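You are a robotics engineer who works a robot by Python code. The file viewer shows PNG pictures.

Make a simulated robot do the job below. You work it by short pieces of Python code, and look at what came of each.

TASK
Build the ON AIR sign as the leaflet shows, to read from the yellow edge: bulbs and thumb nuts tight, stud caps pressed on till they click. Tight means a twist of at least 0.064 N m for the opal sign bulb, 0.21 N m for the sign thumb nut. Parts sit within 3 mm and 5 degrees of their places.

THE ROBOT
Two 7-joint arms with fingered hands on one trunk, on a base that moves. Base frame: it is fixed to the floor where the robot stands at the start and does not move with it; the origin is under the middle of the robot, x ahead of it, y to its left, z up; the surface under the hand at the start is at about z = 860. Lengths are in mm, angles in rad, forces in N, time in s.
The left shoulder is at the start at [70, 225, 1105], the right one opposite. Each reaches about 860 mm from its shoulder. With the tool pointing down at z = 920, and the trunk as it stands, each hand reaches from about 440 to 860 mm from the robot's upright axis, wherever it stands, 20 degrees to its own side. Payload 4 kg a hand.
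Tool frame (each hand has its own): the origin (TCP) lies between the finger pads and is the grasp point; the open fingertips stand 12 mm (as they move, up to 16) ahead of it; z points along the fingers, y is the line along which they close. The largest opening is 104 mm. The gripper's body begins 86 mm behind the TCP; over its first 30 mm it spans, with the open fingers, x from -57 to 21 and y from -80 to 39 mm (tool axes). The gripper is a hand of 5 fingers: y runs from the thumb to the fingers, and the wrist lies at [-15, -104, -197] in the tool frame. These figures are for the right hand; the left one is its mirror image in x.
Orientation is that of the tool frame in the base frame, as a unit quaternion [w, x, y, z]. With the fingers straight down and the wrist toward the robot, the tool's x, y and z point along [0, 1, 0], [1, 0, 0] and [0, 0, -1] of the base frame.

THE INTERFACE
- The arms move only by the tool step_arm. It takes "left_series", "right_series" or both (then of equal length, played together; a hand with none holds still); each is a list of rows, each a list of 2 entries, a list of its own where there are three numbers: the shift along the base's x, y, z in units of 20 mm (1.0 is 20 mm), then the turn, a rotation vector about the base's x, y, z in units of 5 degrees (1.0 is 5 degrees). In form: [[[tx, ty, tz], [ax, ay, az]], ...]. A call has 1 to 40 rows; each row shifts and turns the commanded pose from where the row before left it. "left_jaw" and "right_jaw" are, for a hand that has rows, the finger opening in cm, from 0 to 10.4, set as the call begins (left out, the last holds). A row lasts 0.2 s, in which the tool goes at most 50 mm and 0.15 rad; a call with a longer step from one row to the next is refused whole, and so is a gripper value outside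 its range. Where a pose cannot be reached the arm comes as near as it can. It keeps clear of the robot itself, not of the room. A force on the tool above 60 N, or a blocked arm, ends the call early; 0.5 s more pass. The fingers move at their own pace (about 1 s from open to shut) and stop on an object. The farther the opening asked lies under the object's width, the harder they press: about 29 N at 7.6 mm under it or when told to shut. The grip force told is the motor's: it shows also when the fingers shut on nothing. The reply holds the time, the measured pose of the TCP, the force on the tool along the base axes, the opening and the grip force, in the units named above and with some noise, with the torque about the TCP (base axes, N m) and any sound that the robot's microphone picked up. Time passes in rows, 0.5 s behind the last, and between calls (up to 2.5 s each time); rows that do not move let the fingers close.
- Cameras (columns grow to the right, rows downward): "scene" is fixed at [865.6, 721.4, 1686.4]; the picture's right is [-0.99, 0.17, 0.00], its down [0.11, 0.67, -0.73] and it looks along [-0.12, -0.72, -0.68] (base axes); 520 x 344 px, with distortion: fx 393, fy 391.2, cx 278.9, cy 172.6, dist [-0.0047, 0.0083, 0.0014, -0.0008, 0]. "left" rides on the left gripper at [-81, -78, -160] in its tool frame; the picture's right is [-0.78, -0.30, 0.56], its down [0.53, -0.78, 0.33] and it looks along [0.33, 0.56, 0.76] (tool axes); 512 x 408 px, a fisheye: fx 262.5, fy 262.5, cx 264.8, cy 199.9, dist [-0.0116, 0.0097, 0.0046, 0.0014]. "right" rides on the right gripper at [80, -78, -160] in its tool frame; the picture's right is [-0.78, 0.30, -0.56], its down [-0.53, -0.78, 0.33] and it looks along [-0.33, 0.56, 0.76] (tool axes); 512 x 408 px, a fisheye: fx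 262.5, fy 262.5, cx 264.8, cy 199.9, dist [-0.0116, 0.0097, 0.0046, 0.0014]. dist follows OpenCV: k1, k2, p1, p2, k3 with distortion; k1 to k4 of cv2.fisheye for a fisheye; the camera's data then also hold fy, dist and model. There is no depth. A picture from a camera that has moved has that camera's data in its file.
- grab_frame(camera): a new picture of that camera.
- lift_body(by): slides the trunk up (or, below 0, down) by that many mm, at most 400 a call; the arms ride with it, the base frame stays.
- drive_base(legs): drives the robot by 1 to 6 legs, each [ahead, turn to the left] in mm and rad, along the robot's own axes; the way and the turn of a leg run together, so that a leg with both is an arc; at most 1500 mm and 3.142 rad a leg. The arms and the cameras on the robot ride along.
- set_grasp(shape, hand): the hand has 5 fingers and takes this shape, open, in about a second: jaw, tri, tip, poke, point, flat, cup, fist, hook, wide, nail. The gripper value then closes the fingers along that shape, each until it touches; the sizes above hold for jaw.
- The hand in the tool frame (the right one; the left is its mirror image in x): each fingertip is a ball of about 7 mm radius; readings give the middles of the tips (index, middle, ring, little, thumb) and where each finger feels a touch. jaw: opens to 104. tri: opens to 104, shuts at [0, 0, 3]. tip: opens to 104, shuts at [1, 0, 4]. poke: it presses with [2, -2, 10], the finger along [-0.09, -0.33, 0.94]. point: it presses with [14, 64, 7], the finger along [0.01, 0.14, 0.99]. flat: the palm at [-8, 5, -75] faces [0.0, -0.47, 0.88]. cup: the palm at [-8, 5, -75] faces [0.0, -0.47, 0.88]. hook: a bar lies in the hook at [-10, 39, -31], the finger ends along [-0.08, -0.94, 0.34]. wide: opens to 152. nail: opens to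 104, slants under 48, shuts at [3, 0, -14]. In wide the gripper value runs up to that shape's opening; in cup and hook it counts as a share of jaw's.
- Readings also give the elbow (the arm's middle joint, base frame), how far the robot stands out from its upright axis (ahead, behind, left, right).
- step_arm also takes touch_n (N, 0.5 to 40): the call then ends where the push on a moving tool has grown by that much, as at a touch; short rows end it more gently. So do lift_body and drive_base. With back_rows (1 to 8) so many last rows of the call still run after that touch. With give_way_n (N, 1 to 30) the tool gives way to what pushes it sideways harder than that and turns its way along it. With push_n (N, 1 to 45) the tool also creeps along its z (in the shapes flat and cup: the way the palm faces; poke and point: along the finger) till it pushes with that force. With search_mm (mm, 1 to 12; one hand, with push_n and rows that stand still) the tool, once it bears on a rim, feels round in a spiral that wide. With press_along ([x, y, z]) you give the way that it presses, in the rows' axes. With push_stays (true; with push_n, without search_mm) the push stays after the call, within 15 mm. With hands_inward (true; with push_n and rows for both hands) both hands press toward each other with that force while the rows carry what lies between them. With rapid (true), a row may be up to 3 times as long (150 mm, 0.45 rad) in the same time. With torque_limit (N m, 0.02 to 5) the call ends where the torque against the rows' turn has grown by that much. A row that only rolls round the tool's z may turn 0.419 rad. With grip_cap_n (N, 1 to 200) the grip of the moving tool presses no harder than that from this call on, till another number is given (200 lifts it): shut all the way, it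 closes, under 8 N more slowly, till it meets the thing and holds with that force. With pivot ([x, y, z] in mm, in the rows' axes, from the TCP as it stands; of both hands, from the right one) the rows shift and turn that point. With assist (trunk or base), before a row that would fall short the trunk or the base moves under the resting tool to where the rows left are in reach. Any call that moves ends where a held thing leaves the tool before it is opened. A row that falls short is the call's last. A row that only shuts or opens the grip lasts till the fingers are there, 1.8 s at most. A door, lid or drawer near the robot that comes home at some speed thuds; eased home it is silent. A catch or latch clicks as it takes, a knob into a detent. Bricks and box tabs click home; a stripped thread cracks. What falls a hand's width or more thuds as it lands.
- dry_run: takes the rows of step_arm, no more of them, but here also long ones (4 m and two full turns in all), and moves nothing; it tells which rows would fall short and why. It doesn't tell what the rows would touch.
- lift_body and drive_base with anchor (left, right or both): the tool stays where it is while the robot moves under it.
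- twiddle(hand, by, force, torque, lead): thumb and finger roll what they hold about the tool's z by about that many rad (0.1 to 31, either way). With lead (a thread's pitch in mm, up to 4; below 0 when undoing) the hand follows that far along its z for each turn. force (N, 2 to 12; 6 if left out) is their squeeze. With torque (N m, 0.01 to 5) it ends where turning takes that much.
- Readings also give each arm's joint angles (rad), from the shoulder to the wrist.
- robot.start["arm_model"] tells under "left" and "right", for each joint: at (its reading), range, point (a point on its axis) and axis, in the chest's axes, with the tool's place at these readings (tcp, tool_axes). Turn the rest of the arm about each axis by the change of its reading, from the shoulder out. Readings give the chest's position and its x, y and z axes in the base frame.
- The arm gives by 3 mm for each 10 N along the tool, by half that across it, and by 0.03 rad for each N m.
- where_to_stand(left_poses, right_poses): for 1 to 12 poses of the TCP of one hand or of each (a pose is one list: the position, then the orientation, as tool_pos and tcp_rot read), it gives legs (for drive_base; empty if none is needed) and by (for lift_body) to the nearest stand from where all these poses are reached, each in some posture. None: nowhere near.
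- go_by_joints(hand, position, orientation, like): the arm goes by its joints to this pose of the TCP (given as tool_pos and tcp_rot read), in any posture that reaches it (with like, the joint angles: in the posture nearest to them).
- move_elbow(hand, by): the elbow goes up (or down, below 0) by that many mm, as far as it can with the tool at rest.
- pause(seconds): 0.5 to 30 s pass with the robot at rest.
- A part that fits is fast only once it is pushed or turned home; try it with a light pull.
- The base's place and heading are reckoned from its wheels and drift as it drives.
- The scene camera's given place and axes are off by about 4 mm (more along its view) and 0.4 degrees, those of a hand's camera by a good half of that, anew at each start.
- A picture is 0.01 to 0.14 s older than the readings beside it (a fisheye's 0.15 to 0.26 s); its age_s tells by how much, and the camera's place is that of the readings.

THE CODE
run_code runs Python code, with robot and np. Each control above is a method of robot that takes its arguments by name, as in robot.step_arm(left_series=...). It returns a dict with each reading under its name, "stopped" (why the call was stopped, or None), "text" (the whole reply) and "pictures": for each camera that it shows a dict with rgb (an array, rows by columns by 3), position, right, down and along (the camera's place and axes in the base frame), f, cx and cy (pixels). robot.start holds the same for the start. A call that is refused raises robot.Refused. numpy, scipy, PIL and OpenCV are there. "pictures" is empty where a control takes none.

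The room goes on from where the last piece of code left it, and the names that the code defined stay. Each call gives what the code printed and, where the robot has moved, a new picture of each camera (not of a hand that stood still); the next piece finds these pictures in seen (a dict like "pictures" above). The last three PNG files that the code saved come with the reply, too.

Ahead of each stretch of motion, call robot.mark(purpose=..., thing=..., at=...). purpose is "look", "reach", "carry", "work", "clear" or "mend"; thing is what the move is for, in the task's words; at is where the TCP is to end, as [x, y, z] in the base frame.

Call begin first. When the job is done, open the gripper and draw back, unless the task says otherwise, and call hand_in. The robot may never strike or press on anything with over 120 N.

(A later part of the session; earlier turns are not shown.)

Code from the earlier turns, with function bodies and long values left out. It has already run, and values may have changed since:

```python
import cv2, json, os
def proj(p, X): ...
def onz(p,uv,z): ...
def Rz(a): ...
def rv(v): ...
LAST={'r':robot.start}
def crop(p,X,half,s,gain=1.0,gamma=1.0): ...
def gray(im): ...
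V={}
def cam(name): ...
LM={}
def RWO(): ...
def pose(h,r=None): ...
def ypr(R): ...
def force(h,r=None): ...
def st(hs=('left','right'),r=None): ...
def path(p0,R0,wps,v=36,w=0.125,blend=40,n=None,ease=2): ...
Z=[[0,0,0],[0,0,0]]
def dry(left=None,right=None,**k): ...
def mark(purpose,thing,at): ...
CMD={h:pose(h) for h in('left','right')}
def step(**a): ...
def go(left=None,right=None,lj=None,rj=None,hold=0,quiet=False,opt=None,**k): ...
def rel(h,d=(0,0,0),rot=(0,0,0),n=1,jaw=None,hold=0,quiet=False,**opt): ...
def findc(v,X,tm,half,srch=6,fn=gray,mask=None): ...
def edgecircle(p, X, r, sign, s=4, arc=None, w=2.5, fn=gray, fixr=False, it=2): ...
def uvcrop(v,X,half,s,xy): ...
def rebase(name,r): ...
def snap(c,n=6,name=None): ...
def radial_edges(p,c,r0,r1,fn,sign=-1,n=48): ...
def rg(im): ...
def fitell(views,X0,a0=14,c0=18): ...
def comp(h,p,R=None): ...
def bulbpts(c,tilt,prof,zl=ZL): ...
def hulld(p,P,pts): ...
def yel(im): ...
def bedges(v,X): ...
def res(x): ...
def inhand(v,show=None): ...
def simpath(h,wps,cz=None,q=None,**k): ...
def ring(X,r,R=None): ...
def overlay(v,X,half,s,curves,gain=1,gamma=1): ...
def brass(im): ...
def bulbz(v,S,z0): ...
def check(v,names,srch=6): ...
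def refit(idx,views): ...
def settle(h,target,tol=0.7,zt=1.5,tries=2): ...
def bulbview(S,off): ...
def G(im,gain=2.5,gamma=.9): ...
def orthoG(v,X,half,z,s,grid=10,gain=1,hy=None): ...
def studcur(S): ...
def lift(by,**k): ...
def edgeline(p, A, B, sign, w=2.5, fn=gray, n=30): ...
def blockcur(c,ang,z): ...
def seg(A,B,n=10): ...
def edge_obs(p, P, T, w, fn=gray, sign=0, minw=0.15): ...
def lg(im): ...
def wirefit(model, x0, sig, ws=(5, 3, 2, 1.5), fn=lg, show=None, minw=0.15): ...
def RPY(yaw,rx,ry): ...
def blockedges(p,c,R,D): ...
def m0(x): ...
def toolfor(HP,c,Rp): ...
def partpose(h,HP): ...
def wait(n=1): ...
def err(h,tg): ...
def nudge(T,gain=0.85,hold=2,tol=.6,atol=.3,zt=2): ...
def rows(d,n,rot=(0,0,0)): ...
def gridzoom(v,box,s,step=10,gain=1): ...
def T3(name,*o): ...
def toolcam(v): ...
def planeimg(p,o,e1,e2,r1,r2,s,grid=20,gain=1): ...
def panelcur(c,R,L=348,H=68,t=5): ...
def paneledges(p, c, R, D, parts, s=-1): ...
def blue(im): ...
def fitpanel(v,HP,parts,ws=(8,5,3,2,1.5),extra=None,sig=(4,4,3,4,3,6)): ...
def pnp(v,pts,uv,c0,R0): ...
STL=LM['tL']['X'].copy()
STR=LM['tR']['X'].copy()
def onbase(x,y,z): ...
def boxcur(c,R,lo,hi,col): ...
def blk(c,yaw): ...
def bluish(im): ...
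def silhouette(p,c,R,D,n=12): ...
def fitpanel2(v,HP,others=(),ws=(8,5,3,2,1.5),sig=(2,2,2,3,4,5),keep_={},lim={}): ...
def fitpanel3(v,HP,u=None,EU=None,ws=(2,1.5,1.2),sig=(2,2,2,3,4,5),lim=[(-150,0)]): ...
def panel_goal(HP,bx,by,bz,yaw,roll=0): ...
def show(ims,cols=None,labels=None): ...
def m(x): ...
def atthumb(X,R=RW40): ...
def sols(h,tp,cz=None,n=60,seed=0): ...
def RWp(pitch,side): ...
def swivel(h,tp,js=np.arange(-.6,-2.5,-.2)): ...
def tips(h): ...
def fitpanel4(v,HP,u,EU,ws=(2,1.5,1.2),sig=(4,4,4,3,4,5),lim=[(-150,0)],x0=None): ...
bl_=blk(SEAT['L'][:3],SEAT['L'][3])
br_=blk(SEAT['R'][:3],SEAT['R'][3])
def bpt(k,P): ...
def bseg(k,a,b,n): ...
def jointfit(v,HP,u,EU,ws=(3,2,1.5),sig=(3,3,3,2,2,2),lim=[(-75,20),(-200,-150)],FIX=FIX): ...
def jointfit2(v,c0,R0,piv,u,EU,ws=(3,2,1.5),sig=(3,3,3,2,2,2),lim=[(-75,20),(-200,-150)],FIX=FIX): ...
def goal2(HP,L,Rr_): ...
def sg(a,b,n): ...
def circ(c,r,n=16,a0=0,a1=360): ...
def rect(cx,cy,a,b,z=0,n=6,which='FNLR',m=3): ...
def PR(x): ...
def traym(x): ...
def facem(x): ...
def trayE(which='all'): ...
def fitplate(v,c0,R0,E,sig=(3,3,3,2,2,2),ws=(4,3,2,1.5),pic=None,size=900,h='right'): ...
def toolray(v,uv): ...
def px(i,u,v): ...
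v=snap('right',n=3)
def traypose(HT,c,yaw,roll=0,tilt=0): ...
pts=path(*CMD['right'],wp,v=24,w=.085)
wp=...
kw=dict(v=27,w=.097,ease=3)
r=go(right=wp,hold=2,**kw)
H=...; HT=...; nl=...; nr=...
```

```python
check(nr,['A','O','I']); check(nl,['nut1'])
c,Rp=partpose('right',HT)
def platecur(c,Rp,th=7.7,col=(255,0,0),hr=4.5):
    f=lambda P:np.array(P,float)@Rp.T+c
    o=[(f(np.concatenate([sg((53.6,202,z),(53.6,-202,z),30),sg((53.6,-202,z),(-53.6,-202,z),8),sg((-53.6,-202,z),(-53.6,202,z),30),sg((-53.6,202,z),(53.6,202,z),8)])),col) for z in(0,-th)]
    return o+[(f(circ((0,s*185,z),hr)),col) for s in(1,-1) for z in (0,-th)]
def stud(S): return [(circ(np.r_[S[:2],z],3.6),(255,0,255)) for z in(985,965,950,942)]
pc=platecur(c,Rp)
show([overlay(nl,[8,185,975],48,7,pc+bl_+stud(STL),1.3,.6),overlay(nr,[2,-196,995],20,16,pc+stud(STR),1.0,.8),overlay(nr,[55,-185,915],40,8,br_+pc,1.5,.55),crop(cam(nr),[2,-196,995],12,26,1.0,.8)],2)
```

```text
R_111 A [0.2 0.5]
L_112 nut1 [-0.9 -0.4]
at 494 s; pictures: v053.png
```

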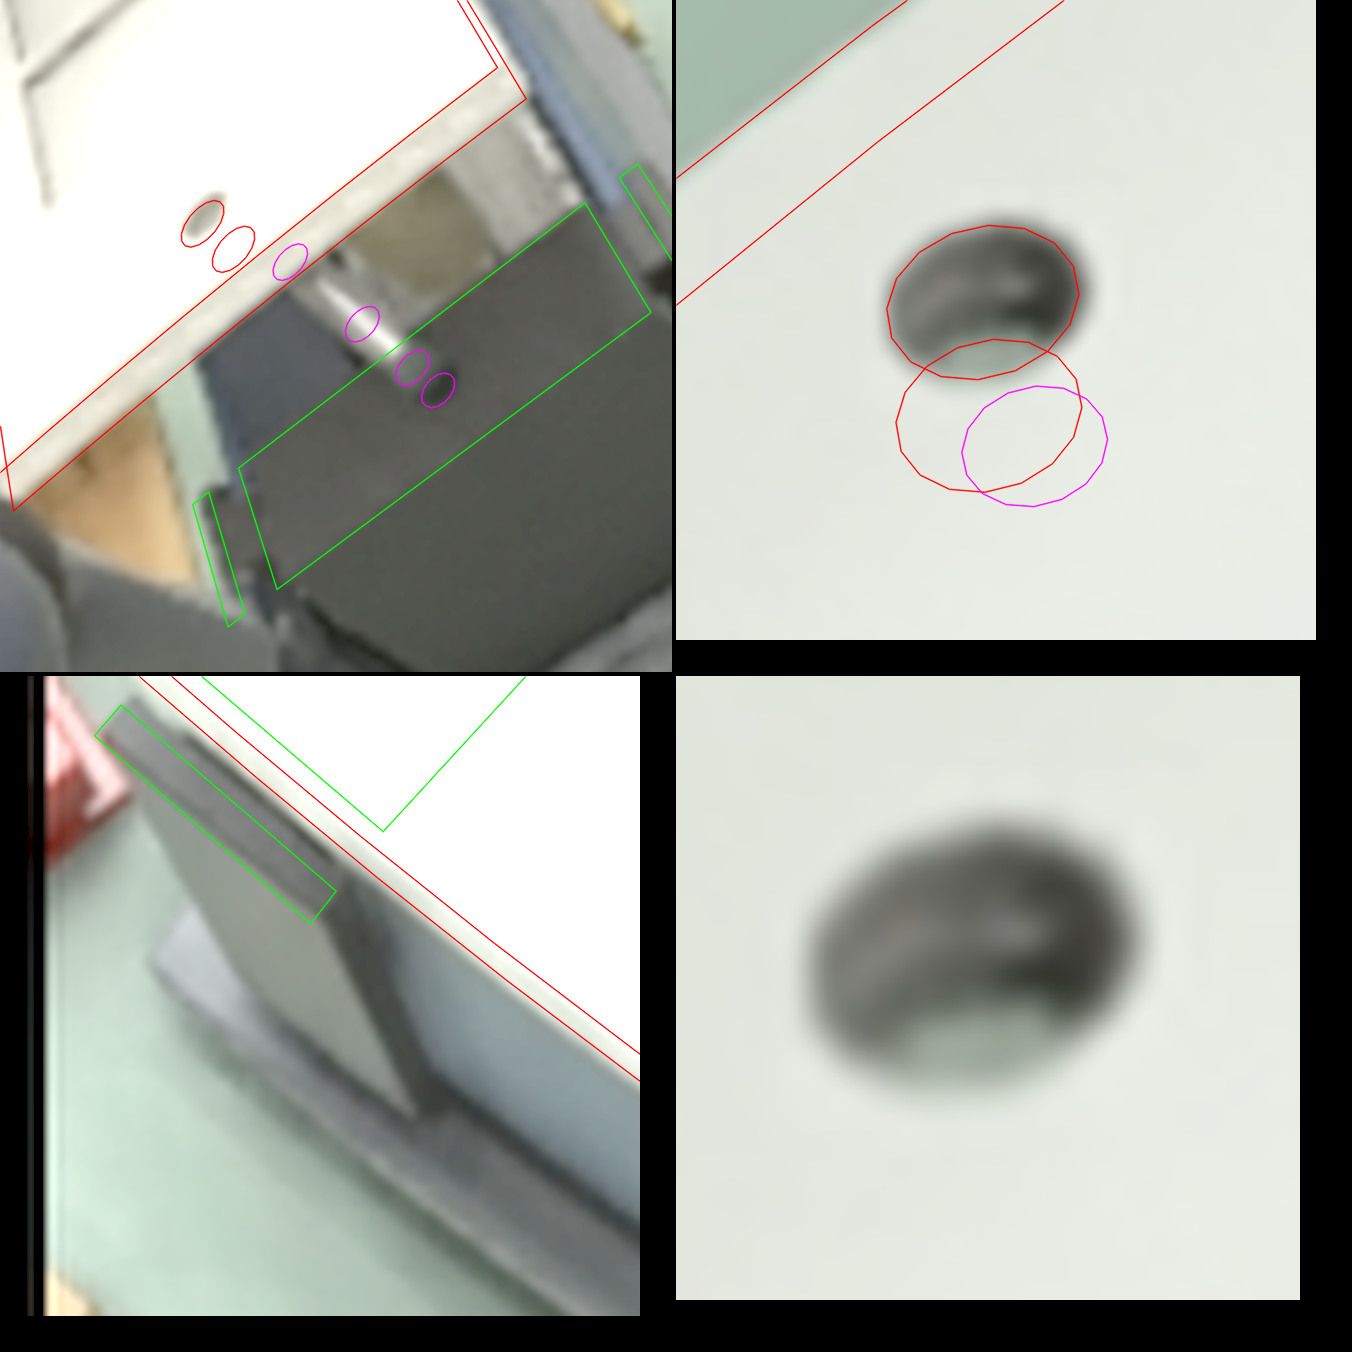

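```python
def holegoal(HT,A,B):
    # A: place of the tray's +185 hole, B: of its -185 hole (top face)
    A=np.array(A,float);B=np.array(B,float); d=A-B; yaw=np.degrees(np.arctan2(-d[0],d[1])); roll=np.degrees(np.arcsin(d[2]/370))
    return traypose(HT,(A+B)/2,yaw,roll)
tg=holegoal(HT,(0.2,-195.5,998),(6.6,174.4,995.5))
e,w=err('right',tg); print(e,w,CMD['right'][0]-pose('right')[0])
step(right_series=rows(e*.9,2,w)+[Z]*3); print(err('right',tg)); st('right')
nr=snap('right',n=4); nl=snap('left',n=4)
HT,ims=fitplate(nr,*partpose('right',HT),trayE(),ws=(3,2,1.5),sig=(2,2,2,1,1,1)); print('   in hand',np.round(HT[0],2)); check(nr,['A'])
c,Rp=partpose('right',HT); pc=platecur(c,Rp)
show([overlay(nl,[7,177,980],28,12,pc+bl_+stud(STL),1.1,.7),overlay(nr,[2,-196,995],20,16,pc+stud(STR),1.0,.8)],2)
```

```text
[-3.62313924  0.57673588 -2.50602446] [-1.15046974 -0.37870265  0.35298542] [-2.01959721  0.29669338  2.67121844]
(array([-0.07063293, -0.13719613, -2.50602446]), array([ 0.00727132,  0.20662231, -0.08077025]))
right p [  5.   -8.7 994.9] ypr [-179.9    2.1    0.2] F [ 0.7 -0.2 -4. ] T [-0.01 -0.01 -0.02] gap 101.7 grip 28.8 elb [  32. -295. 1216.] q [ 1.58 -0.15 -1.67  1.23 -0.86  1.63  1.35]
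  stopped: None | clock: 495.0 | left_mean force: [-0.24, -0.05, 0.35] | right_mean force: [0.12, -0.03, -3.53] | right_touch: [[6.9, 55.5, -1.8], [-10.9, 54.9, 2.9], [-28.2, 54.8, -1.3], -, [0.9, -51.7, -7.4]] | right joints allow a turn about the tool's z of: [1.92, -0.873] | chest z 1213.5
plate [  3.6 -10.7 999.1] [178.72   0.15   0.28] sd [0.11 0.06 0.2  0.05 0.13 0.08] holes [  -0.6 -195.7 1000. ] [  7.7 174.2 998.2]
   in hand [ 2.03  1.64 -4.15]
R_113 A [1.  0.9]
at 495 s; pictures: scene, right, v054.png
```

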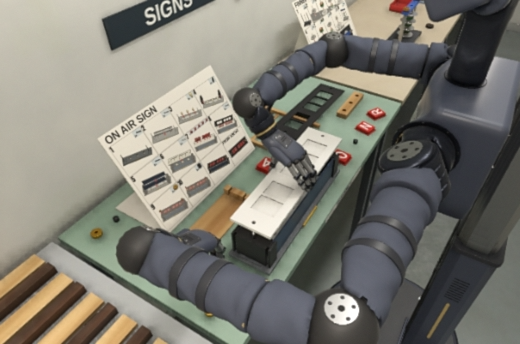

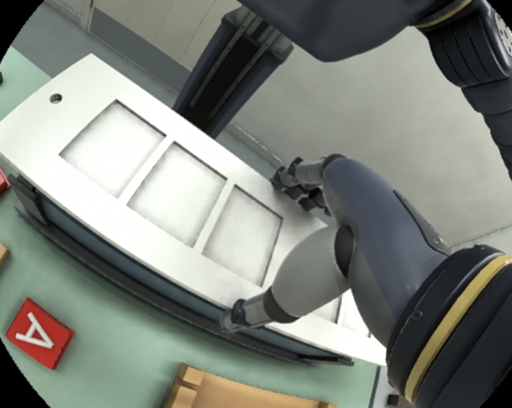

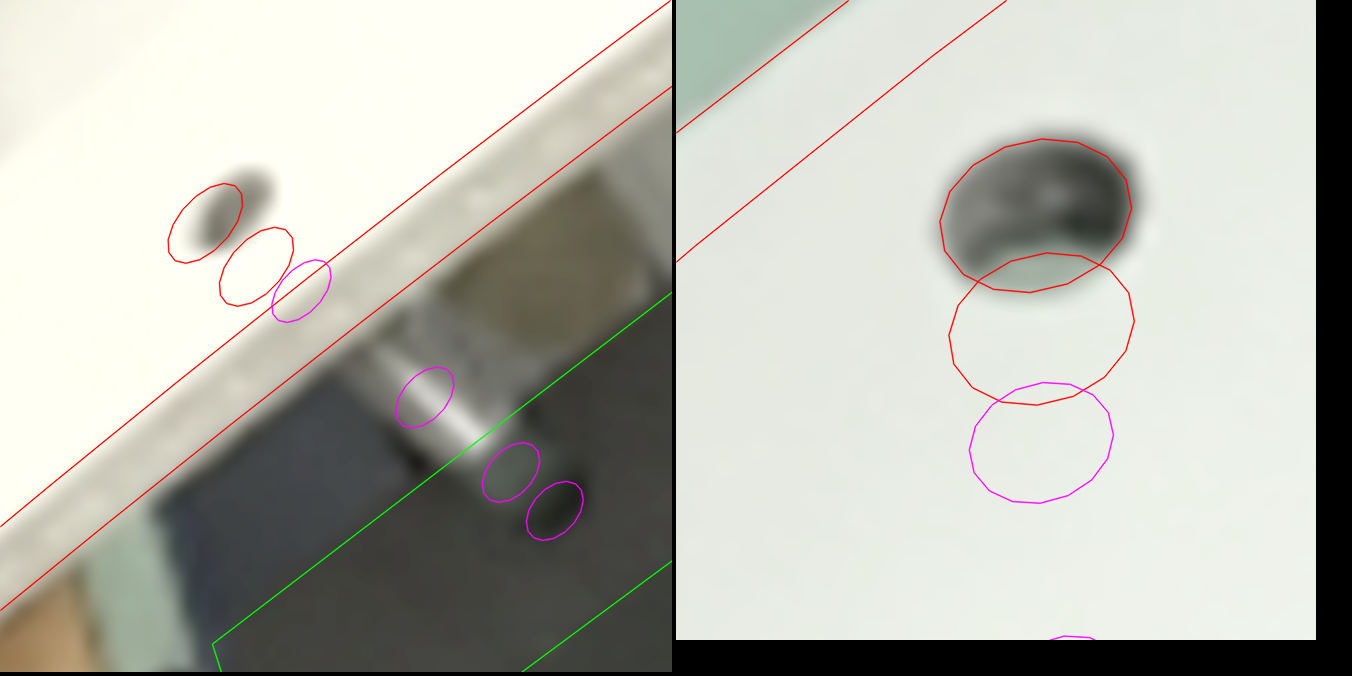

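```python
def hole_px(v,X,r=4.5):
    P=cam(v); u=proj(P,X); g=gray(P['rgb']).astype(float); u0=np.round(u).astype(int)
    for it in range(2):
        a=g[u0[1]-6:u0[1]+7,u0[0]-6:u0[0]+7]; bgd=np.percentile(a,80); w_=np.clip(bgd-a-0.15*(bgd-a.min()),0,None); yy,xx=np.mgrid[-6:7,-6:7]; w_*=(xx**2+yy**2<=30)
        m_=np.array([(w_*xx).sum(),(w_*yy).sum()])/w_.sum()+u0; u0=np.round(m_).astype(int)
    return m_
def measure_plate(HT,E,th=7.7,hr=4.5,sgn=-1):
    global nr,nl
    nr=snap('right',n=4); nl=snap('left',n=4)
    HT,ims=fitplate(nr,*partpose('right',HT),E,ws=(3,2,1.5),sig=(2,2,2,1,1,1)); print('   in hand',np.round(HT[0],2)); check(nr,['A'])
    c,Rp=partpose('right',HT); pc=platecur(c,Rp,th,hr=hr); XL=c+Rp@[0,sgn*185,0]
    try: print('left cam: left hole at',np.round(onz(cam(nl),hole_px(nl,XL),XL[2]),1))
    except Exception as e: print(e)
    return HT,[overlay(nl,[7,177,980],28,12,pc+bl_+stud(STL),1.1,.7),overlay(nr,[2,-196,995],20,16,pc+stud(STR),1.0,.8)]
step(right_series=rows([1.2,0.4,-3],2)+[Z]*3); st('right')
HT,ims=measure_plate(HT,trayE()); show(ims,2)
```

```text
right p [  5.3  -9.7 990.9] ypr [-179.9    2.1    0.2] F [-0.6 -0.2 -3.6] T [ 0.01 -0.02  0.02] gap 101.8 grip 28.9 elb [  30. -292. 1213.] q [ 1.57 -0.16 -1.67  1.22 -0.87  1.64  1.35]
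  stopped: None | clock: 496.1 | left_mean force: [-0.12, -0.02, -0.16] | right_mean force: [0.11, 0.08, -3.36] | right_touch: [[7.5, 57.1, -1.8], [-11.1, 55.5, 1.8], [-28.1, 54.6, -1.1], -, [0.8, -52.0, -7.0]] | right joints allow a turn about the tool's z of: [1.92, -0.873] | chest z 1213.5
plate [  3.9 -11.4 995.2] [178.97   0.19   0.35] sd [0.1  0.06 0.19 0.05 0.13 0.08] holes [   0.6 -196.4  996.3] [  7.2 173.6 994.1]
   in hand [ 1.74  1.57 -4.23]
R_115 A [-0.6  0. ]
left cam: left hole at [  6.7 174.1 994.1]
at 496 s; pictures: scene, v055.png
```

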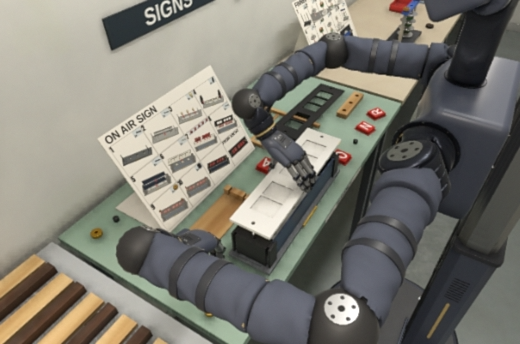

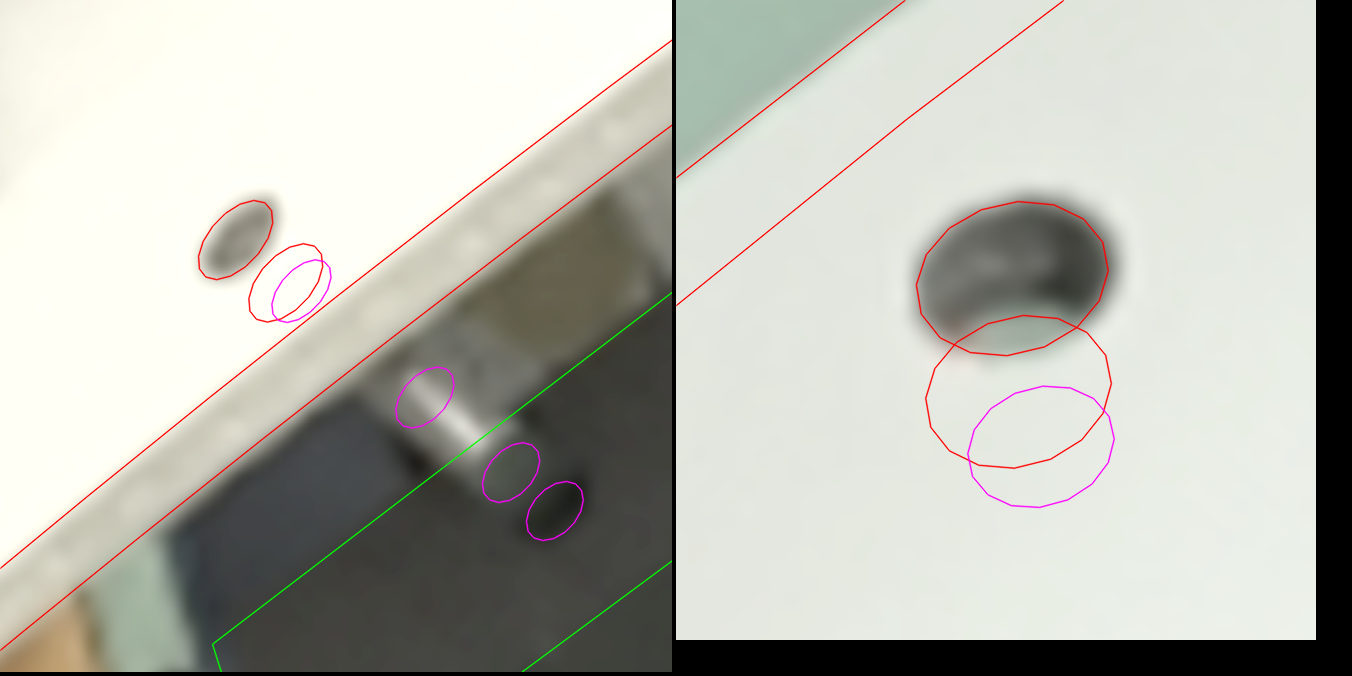

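```python
def FT(h='right'):
    r=LAST['r']; F,Tq=force(h); Fm=r.get(h+'_mean force'); return np.round(F,1),np.round(Tq,2),Fm
for d in ([-0.2,0.8,-3.5],[0,0,-3],[0,0,-4]):
    r=step(right_series=rows(d,2)+[Z]*2); F,Tq,Fm=FT(); print(np.round(pose('right')[0],1),F,Tq,Fm,r['right_touch'])
    if abs(Tq[0])>0.08 or Fm[2]>-2.3 or r['stopped']: break
HT,ims=measure_plate(HT,trayE()); show(ims,2)
```

```text
[  6.8  -8.6 985.8] [-0.7 -0.6 -3.4] [-0.01 -0.03  0.01] [0.09, 0.23, -3.16] [[7.3, 56.0, -1.3], [-10.5, 55.2, 3.1], [-28.5, 55.2, -1.2], None, [1.4, -51.2, -6.8]]
[  6.9  -8.6 982.7] [-0.2  0.6 -3.3] [-0.06 -0.   -0.03] [-0.59, 0.2, -3.12] [[7.3, 55.5, -1.8], [-10.3, 55.1, 2.4], [-27.8, 55.4, -1.3], None, [1.0, -52.3, -7.7]]
[  5.2  -7.6 980.4] [-0.2 -0.7 -2.7] [-0.05 -0.    0.03] [-0.25, 0.09, -2.95] [[7.5, 56.0, -1.6], [-10.9, 54.7, 1.9], [-27.8, 54.9, -1.2], None, [1.4, -52.5, -5.8]]
plate [  3.9  -9.5 984.5] [178.91   0.21  -0.19] sd [0.09 0.06 0.2  0.04 0.14 0.08] holes [   0.4 -194.4  983.9] [  7.4 175.5 985.2]
   in hand [ 1.88  1.44 -4.09]
R_117 A [-0.3  0.3]
left cam: left hole at [  6.  175.8 985.2]
at 499 s; pictures: scene, right, v056.png
```

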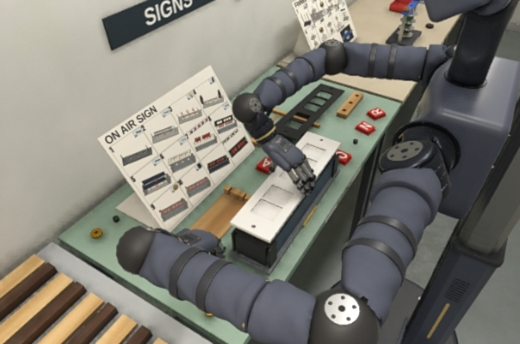

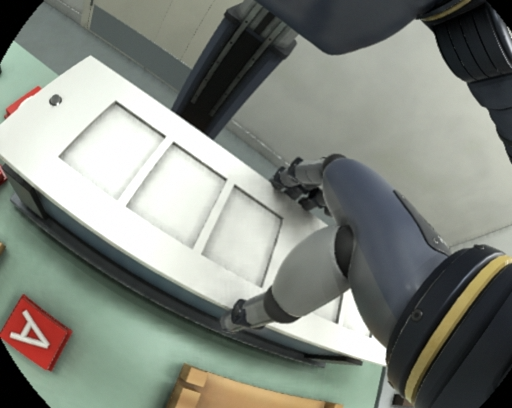

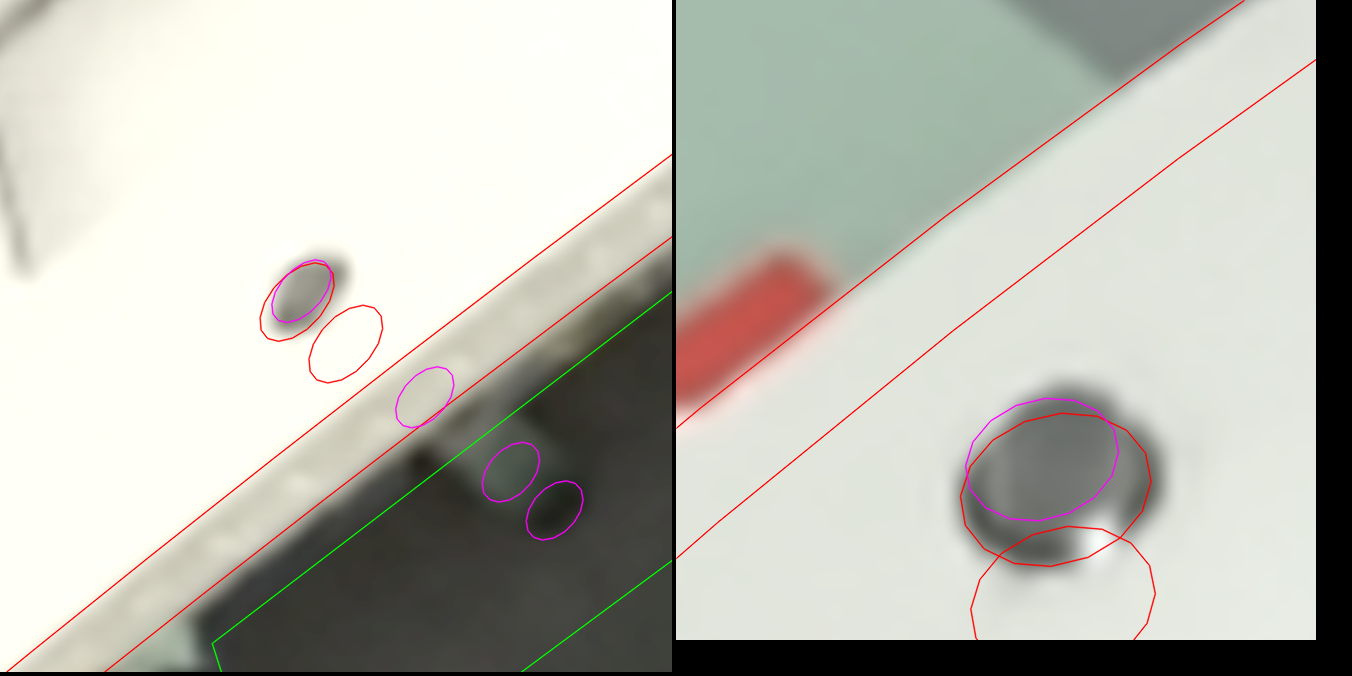

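```python
r=step(right_series=rows([0,-0.9,-8],2)+rows([0,0,-22],5)+rows([0,0,-7],3)+[Z]*2,touch_n=3.5); st('right')
nr=snap('right',n=4); nl=snap('left',n=4)
H,ims=fitplate(nr,*partpose('right',HT),trayE()[:4]+trayE()[5:],ws=(3,2,1.5),sig=(2,2,2,1,1,1)); print('   in hand',np.round(H[0],2))
show([crop(cam(nl),[7,185,945],55,6,1.1,.7),crop(cam(nr),[30,-185,945],55,6,1.1,.7)],2)
```

```text
right p [  5.   -9.6 955.7] ypr [179.9   2.3   0.3] F [ 1.2  3.1 -2.7] T [-0.04  0.05 -0.05] gap 101.5 grip 28.8 elb [  28. -289. 1182.] q [ 1.48 -0.16 -1.66  1.2  -0.97  1.63  1.34]
  stopped: stopped in row 8 (right hand): the force on the tool changed by as much as was asked; the commanded pose now lies on the row's line, as far along as the tool got | clock: 501.1 | right_touch: [[6.2, 56.0, -2.3], [-11.3, 54.4, 1.5], [-28.0, 54.0, -1.4], -, [0.7, -51.7, -6.2]] | right joints allow a turn about the tool's z of: [1.396, -0.698] | stopped in row 8 (right hand): the force on the tool changed by as much as was asked; the commanded pose now lies on the row's line, as far along as the tool got | chest z 1213.0
plate [  4.  -10.8 960. ] [178.81  -0.35   1.97] sd [0.09 0.06 0.19 0.04 0.15 0.09] holes [   0.2 -195.7  966.4] [  7.8 174.  953.6]
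   in hand [ 1.22  1.17 -4.25]
at 501 s; pictures: scene, right, v057.png
```

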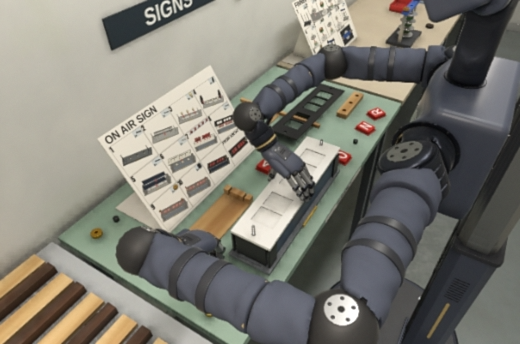

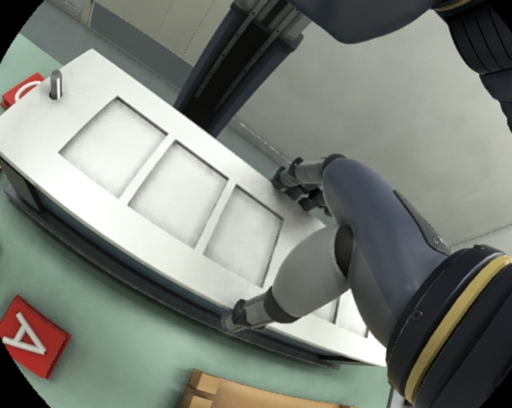

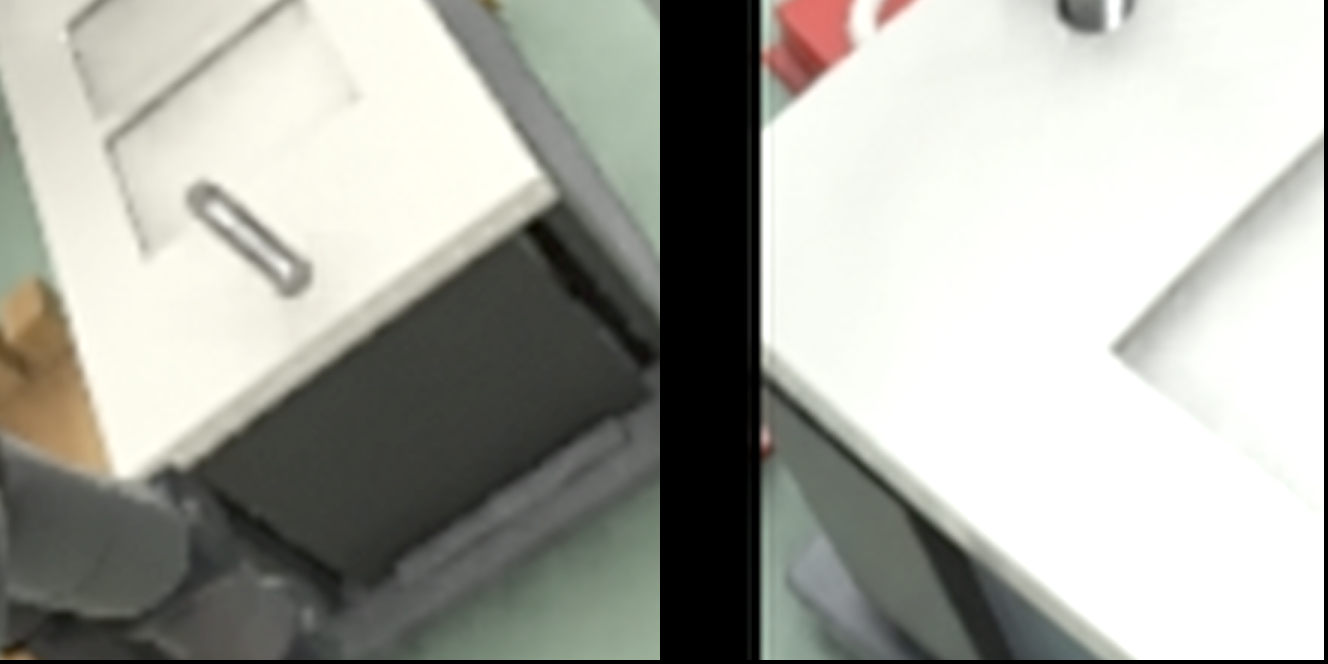

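```python
HT=H
r=step(right_series=rows([0.3,1.2,0],1)+rows([0,0,-8],4,[1.8,0,0])+rows([0,0,-4],2)+[Z]*2,touch_n=5); st('right')
nr=snap('right',n=4); nl=snap('left',n=4)
H,ims=fitplate(nr,*partpose('right',HT),trayE()[:4]+trayE()[5:],ws=(4,3,2,1.5),sig=(2,2,2,1,1,1)); print('   in hand',np.round(H[0],2))
show([crop(cam(nl),[7,185,945],55,6,1.1,.7),crop(cam(nr),[30,-165,945],55,6,1.1,.7)],2)
```

```text
right p [  4.8  -8.5 955.4] ypr [179.7   2.4  -0.1] F [-0.4  0.  -1.9] T [-0.06 -0.   -0.06] gap 101.6 grip 29.2 elb [  30. -291. 1177.] q [ 1.47 -0.15 -1.65  1.2  -0.97  1.63  1.34]
  stopped: stopped in row 4 (right hand): the force on the tool changed by as much as was asked; the commanded pose now lies on the row's line, as far along as the tool got | clock: 502.4 | right_touch: [[8.1, 55.4, -2.1], [-11.5, 55.2, 2.2], [-28.3, 54.9, -0.9], -, [1.6, -52.0, -6.0]] | right joints allow a turn about the tool's z of: [1.396, -0.873] | stopped in row 4 (right hand): the force on the tool changed by as much as was asked; the commanded pose now lies on the row's line, as far along as the tool got | chest z 1212.1
plate [  3.6 -10.4 959.7] [178.87  -0.47   2.21] sd [0.09 0.06 0.18 0.04 0.14 0.08] holes [  -0.  -195.3  966.9] [  7.1 174.4 952.6]
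   in hand [ 1.89  1.38 -4.29]
at 502 s; pictures: scene, v058.png
```

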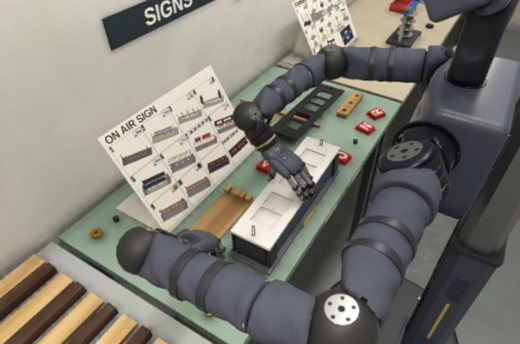

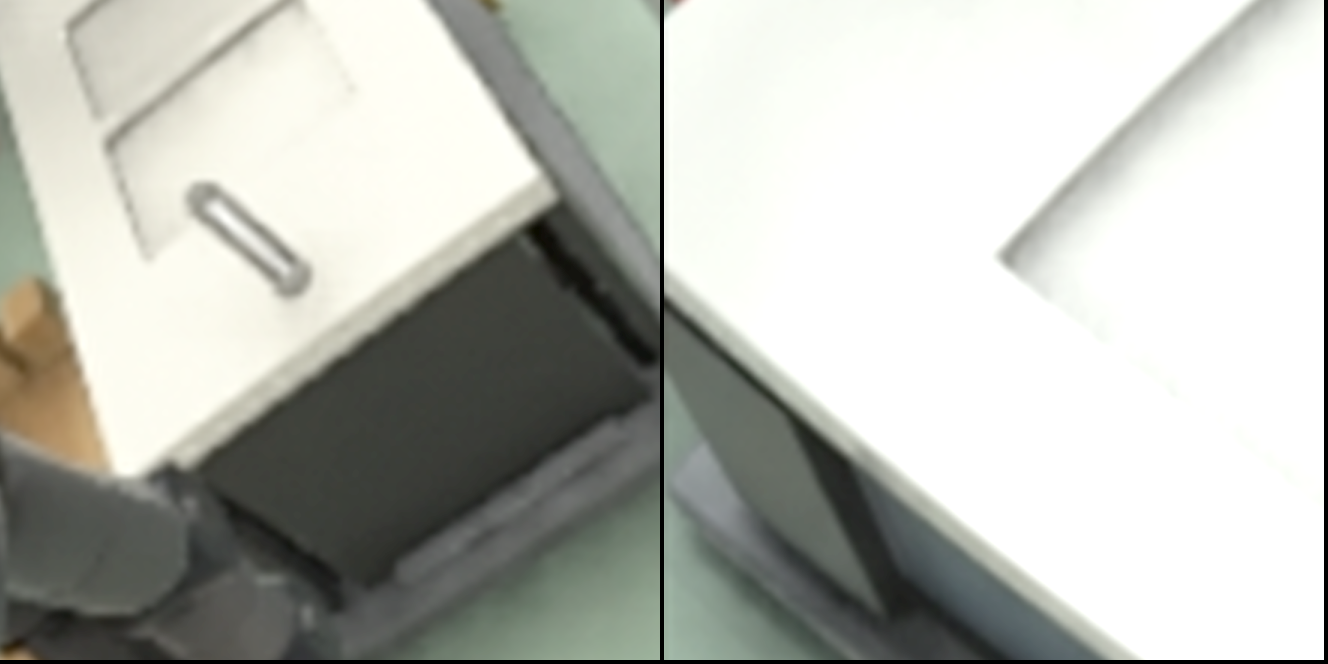

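```python
HT=H; c,Rp=partpose('right',HT); pc=platecur(c,Rp)
nr2=snap('right',n=12)
st_=[(circ(np.r_[STR[:2],z],3.6),(255,0,255)) for z in(985,967)]
vs=[k for k in V if k.startswith('R_') and int(k[2:]) in range(76,96)]; print(vs)
show([crop(cam(nr2),[0,-195,972],18,18,1.0,.8),overlay(nr2,[0,-195,972],18,18,pc[2:]+st_,1.0,.8),overlay(vs[-1],[6.6,174.4,962],32,10,[(circ(np.r_[STL[:2],z],3.6),(255,0,255)) for z in(985,959,942)],1.2,.7),overlay(vs[-3],[6.6,174.4,962],32,10,[(circ(np.r_[STL[:2],z],3.6),(255,0,255)) for z in(985,959,942)],1.2,.7)],2)
```

```text
['R_77', 'R_79', 'R_81', 'R_83', 'R_85', 'R_89', 'R_91', 'R_93', 'R_95']
at 502 s; pictures: v059.png
```

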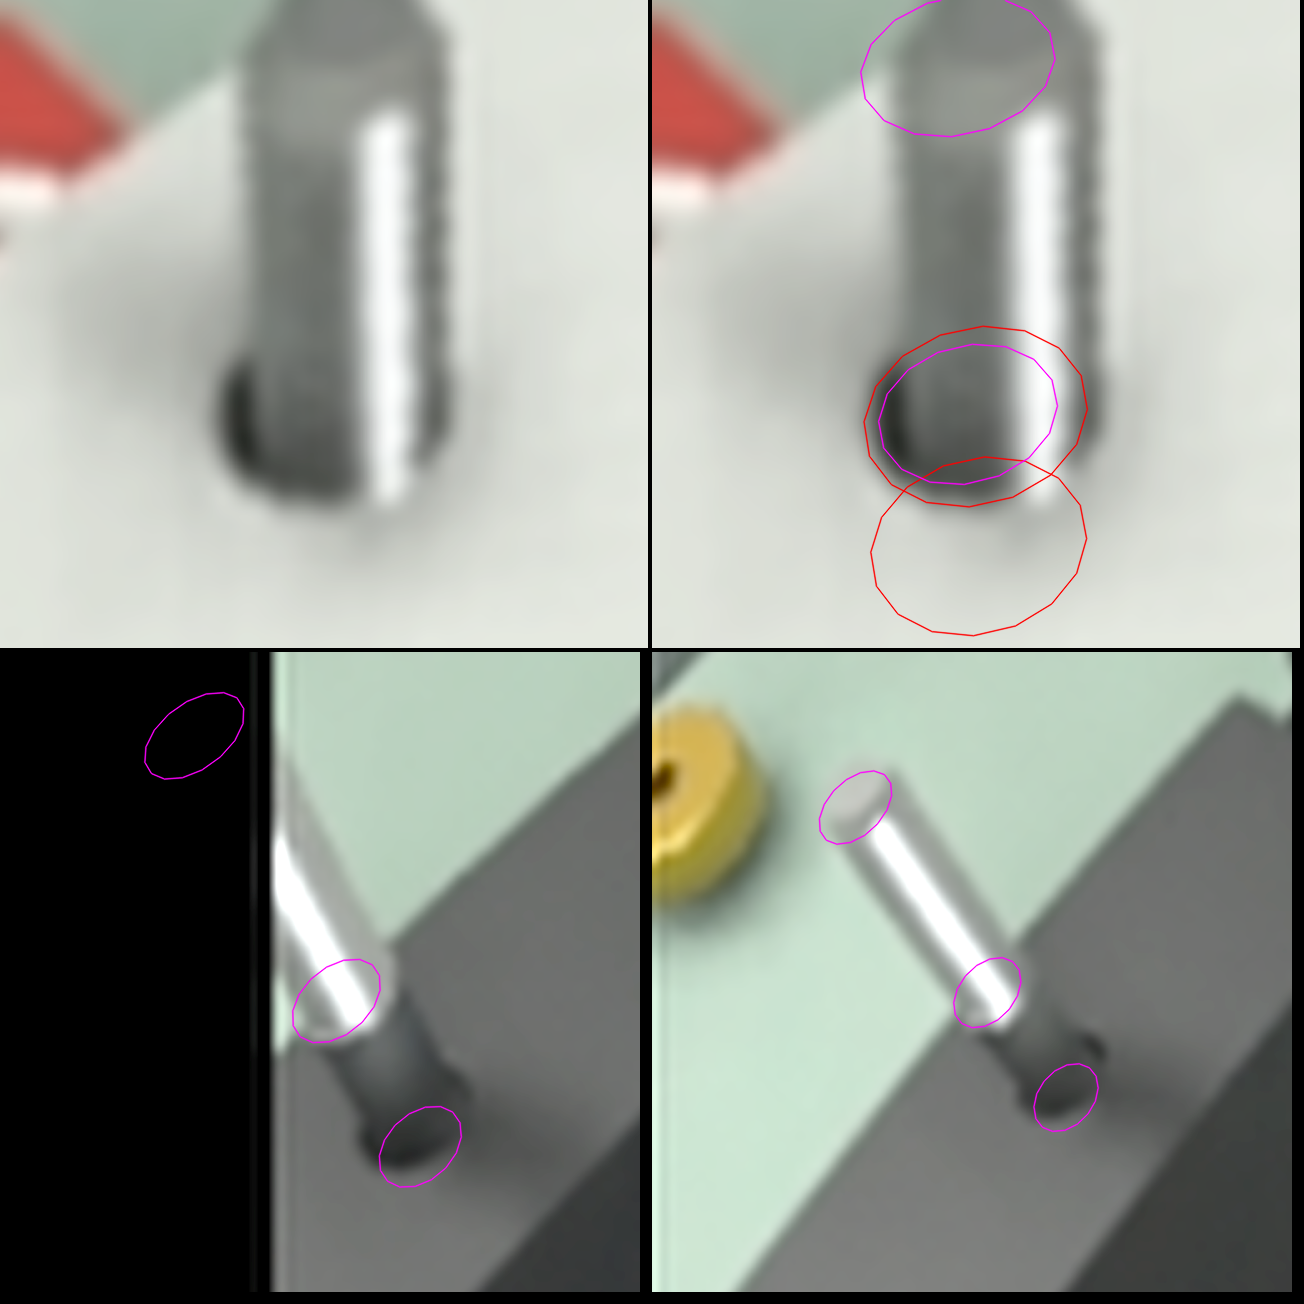

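```python
mark('work','white letter tray',[4,-8.5,945.5])
r=step(right_series=rows([-0.8,0.4,-0.5],2,[0.1,0,-0.4])+rows([0,0,-2],2,[0.6,0,0])+[Z]*2); st('right')
nr=snap('right',n=4)
H,ims=fitplate(nr,*partpose('right',HT),trayE()[:4]+trayE()[5:],ws=(4,3,2,1.5),sig=(2,2,2,1,1,1)); print('   in hand',np.round(H[0],2))
show([crop(cam(nr),[0,-195,972],20,16,1.0,.8)])
```

```text
right p [  4.2  -7.8 951.3] ypr [179.7   2.4  -1.1] F [-0.7 -0.9 -3.7] T [0.02 0.03 0.07] gap 101.5 grip 29.1 elb [  31. -294. 1175.] q [ 1.46 -0.15 -1.65  1.21 -0.97  1.61  1.33]
  stopped: None | clock: 503.7 | left_mean force: [-0.1, 0.21, -0.53] | right_mean force: [-1.1, -0.18, -3.37] | right_touch: [[7.2, 56.6, -2.3], [-10.3, 55.6, 2.1], [-27.9, 54.8, 0.0], -, [0.9, -51.7, -6.3]] | right joints allow a turn about the tool's z of: [1.396, -0.873] | chest z 1212.2
plate [  3.1  -9.9 955.2] [178.71  -0.43  -0.69] sd [0.09 0.07 0.19 0.04 0.15 0.08] holes [  -1.1 -194.8  953. ] [  7.2 175.  957.4]
   in hand [ 1.98  1.31 -3.87]
at 504 s; pictures: scene, right, v060.png
```

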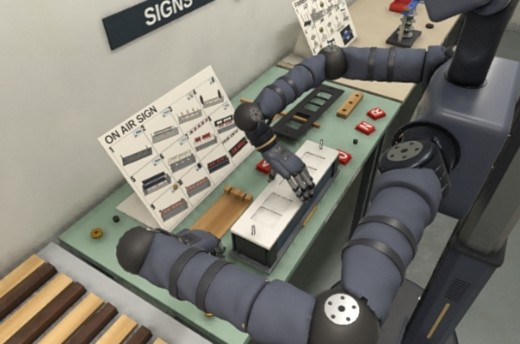

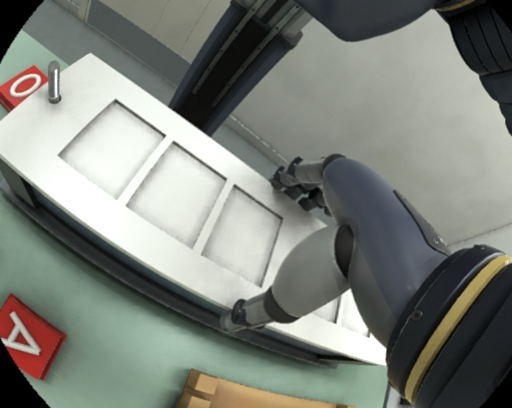

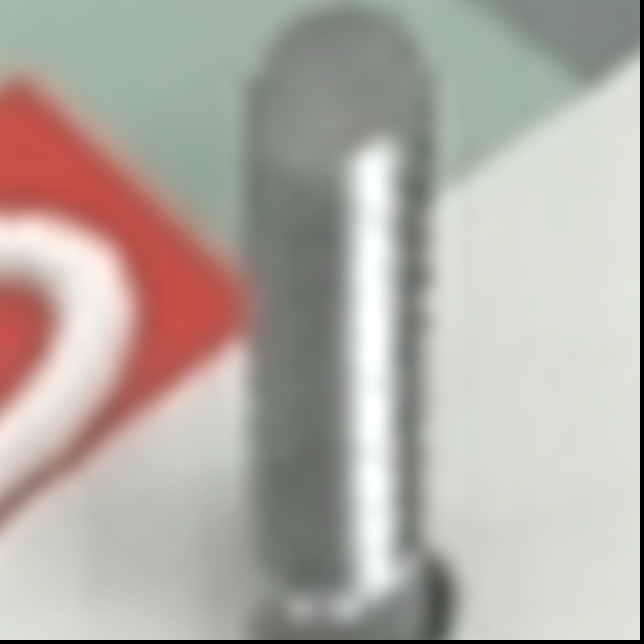

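```python
HT=H
r=step(right_series=rows([0,-0.3,-6.5],3,[-0.5,0,0.15])+[Z]*3,touch_n=5); st('right')
nr=snap('right',n=4); nl=snap('left',n=4)
H,ims=fitplate(nr,*partpose('right',HT),trayE()[:4]+trayE()[5:],ws=(4,3,2,1.5),sig=(2,2,2,1,1,1)); print('   in hand',np.round(H[0],2))
show([crop(cam(nl),[7,185,945],55,6,1.1,.7),crop(cam(nr),[30,-165,945],55,6,1.1,.7)],2)
```

```text
right p [  6.5  -7.4 948. ] ypr [179.8   2.4  -1.1] F [-0.5 -0.  -0.9] T [-0.06 -0.01  0.06] gap 101.6 grip 29.0 elb [  28. -293. 1175.] q [ 1.46 -0.15 -1.66  1.2  -0.98  1.61  1.32]
  stopped: stopped in row 5 (right hand): the force on the tool changed by as much as was asked; the commanded pose now lies on the row's line, as far along as the tool got | clock: 505.1 | left_mean force: [0.49, 0.15, 0.93] | right_mean force: [-0.25, -0.03, 0.93] | right_touch: [[6.6, 55.4, -2.2], [-11.1, 54.7, 2.1], [-27.9, 55.3, -0.8], -, [0.9, -51.7, -5.7]] | right joints allow a turn about the tool's z of: [1.396, -0.873] | stopped in row 5 (right hand): the force on the tool changed by as much as was asked; the commanded pose now lies on the row's line, as far along as the tool got | chest z 1212.2
plate [  5.3  -9.4 951.8] [178.77  -0.44  -0.01] sd [0.09 0.06 0.19 0.04 0.14 0.08] holes [   1.3 -194.4  951.8] [  9.2 175.5 951.9]
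   in hand [ 1.99  1.43 -3.82]
at 505 s; pictures: scene, right, v061.png
```

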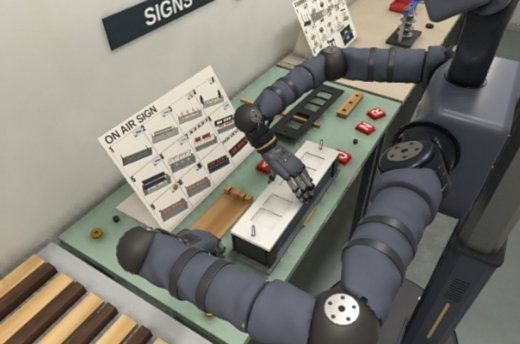

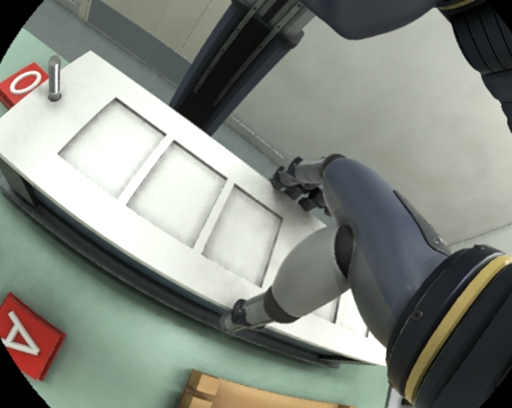

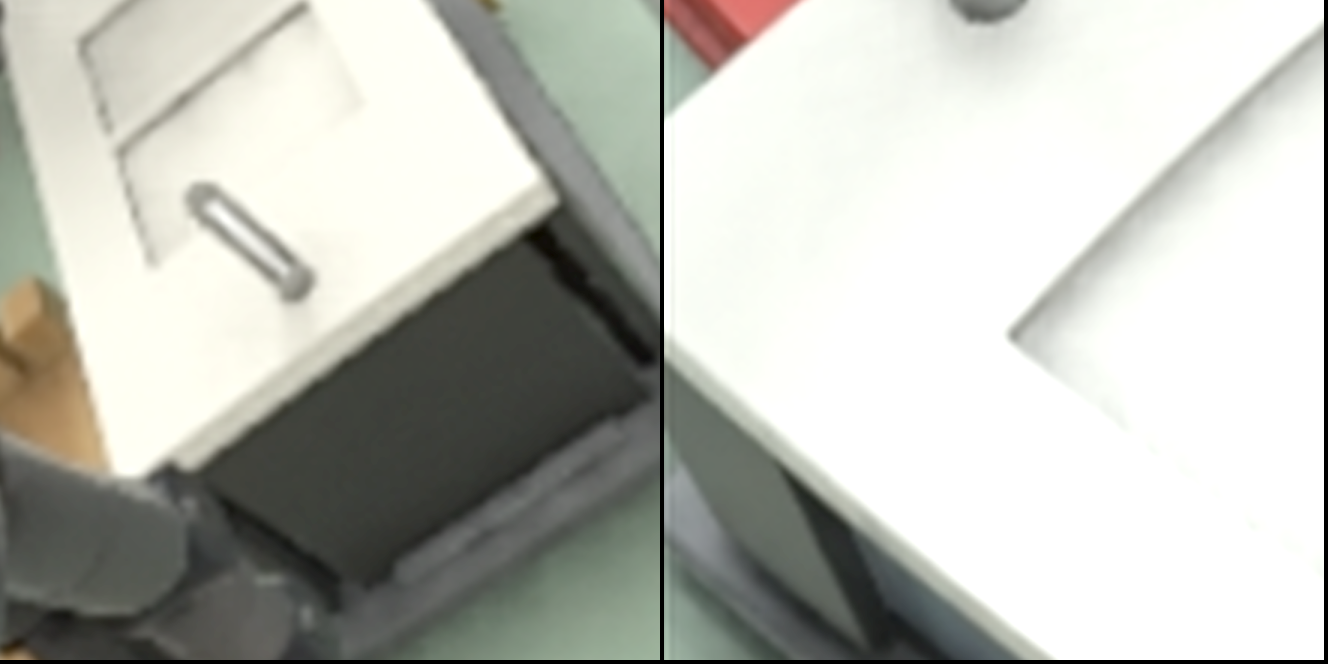

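```python
HT=H
ims=[crop(cam('R_113'),[150,-136,870],42,8,1.1,.8)]
for k in ['I','O','N','R']:
    X=LM[k]['X']; best=None
    for v in V:
        if V[v]['cam']=='scene': continue
        P=cam(v); u=proj(P,X); d=X-P['position']
        if 30<u[0]<480 and 30<u[1]<378 and d@P['along']>0:
            px_=P['rgb'][int(u[1])-12:int(u[1])+12,int(u[0])-12:int(u[0])+12].astype(float); red=((px_[...,0]-px_[...,1])>50).mean()
            if red>.4 and (best is None or np.linalg.norm(d)<best[0]): best=(np.linalg.norm(d),v)
    print(k,best,np.round(cam(best[1])['position'])); ims.append(crop(cam(best[1]),X,42,8,1.1,.8))
show(ims,3)
```

```text
I (np.float64(204.87545760218543), 'R_37') [  30. -307. 1076.]
O (np.float64(262.26478977846483), 'R_31') [  31. -310. 1129.]
N (np.float64(190.89596661750284), 'R_22') [ -27. -499. 1064.]
R (np.float64(191.535650917174), 'R_13') [ -27. -560. 1065.]
at 505 s; pictures: none, as the robot has not moved
```

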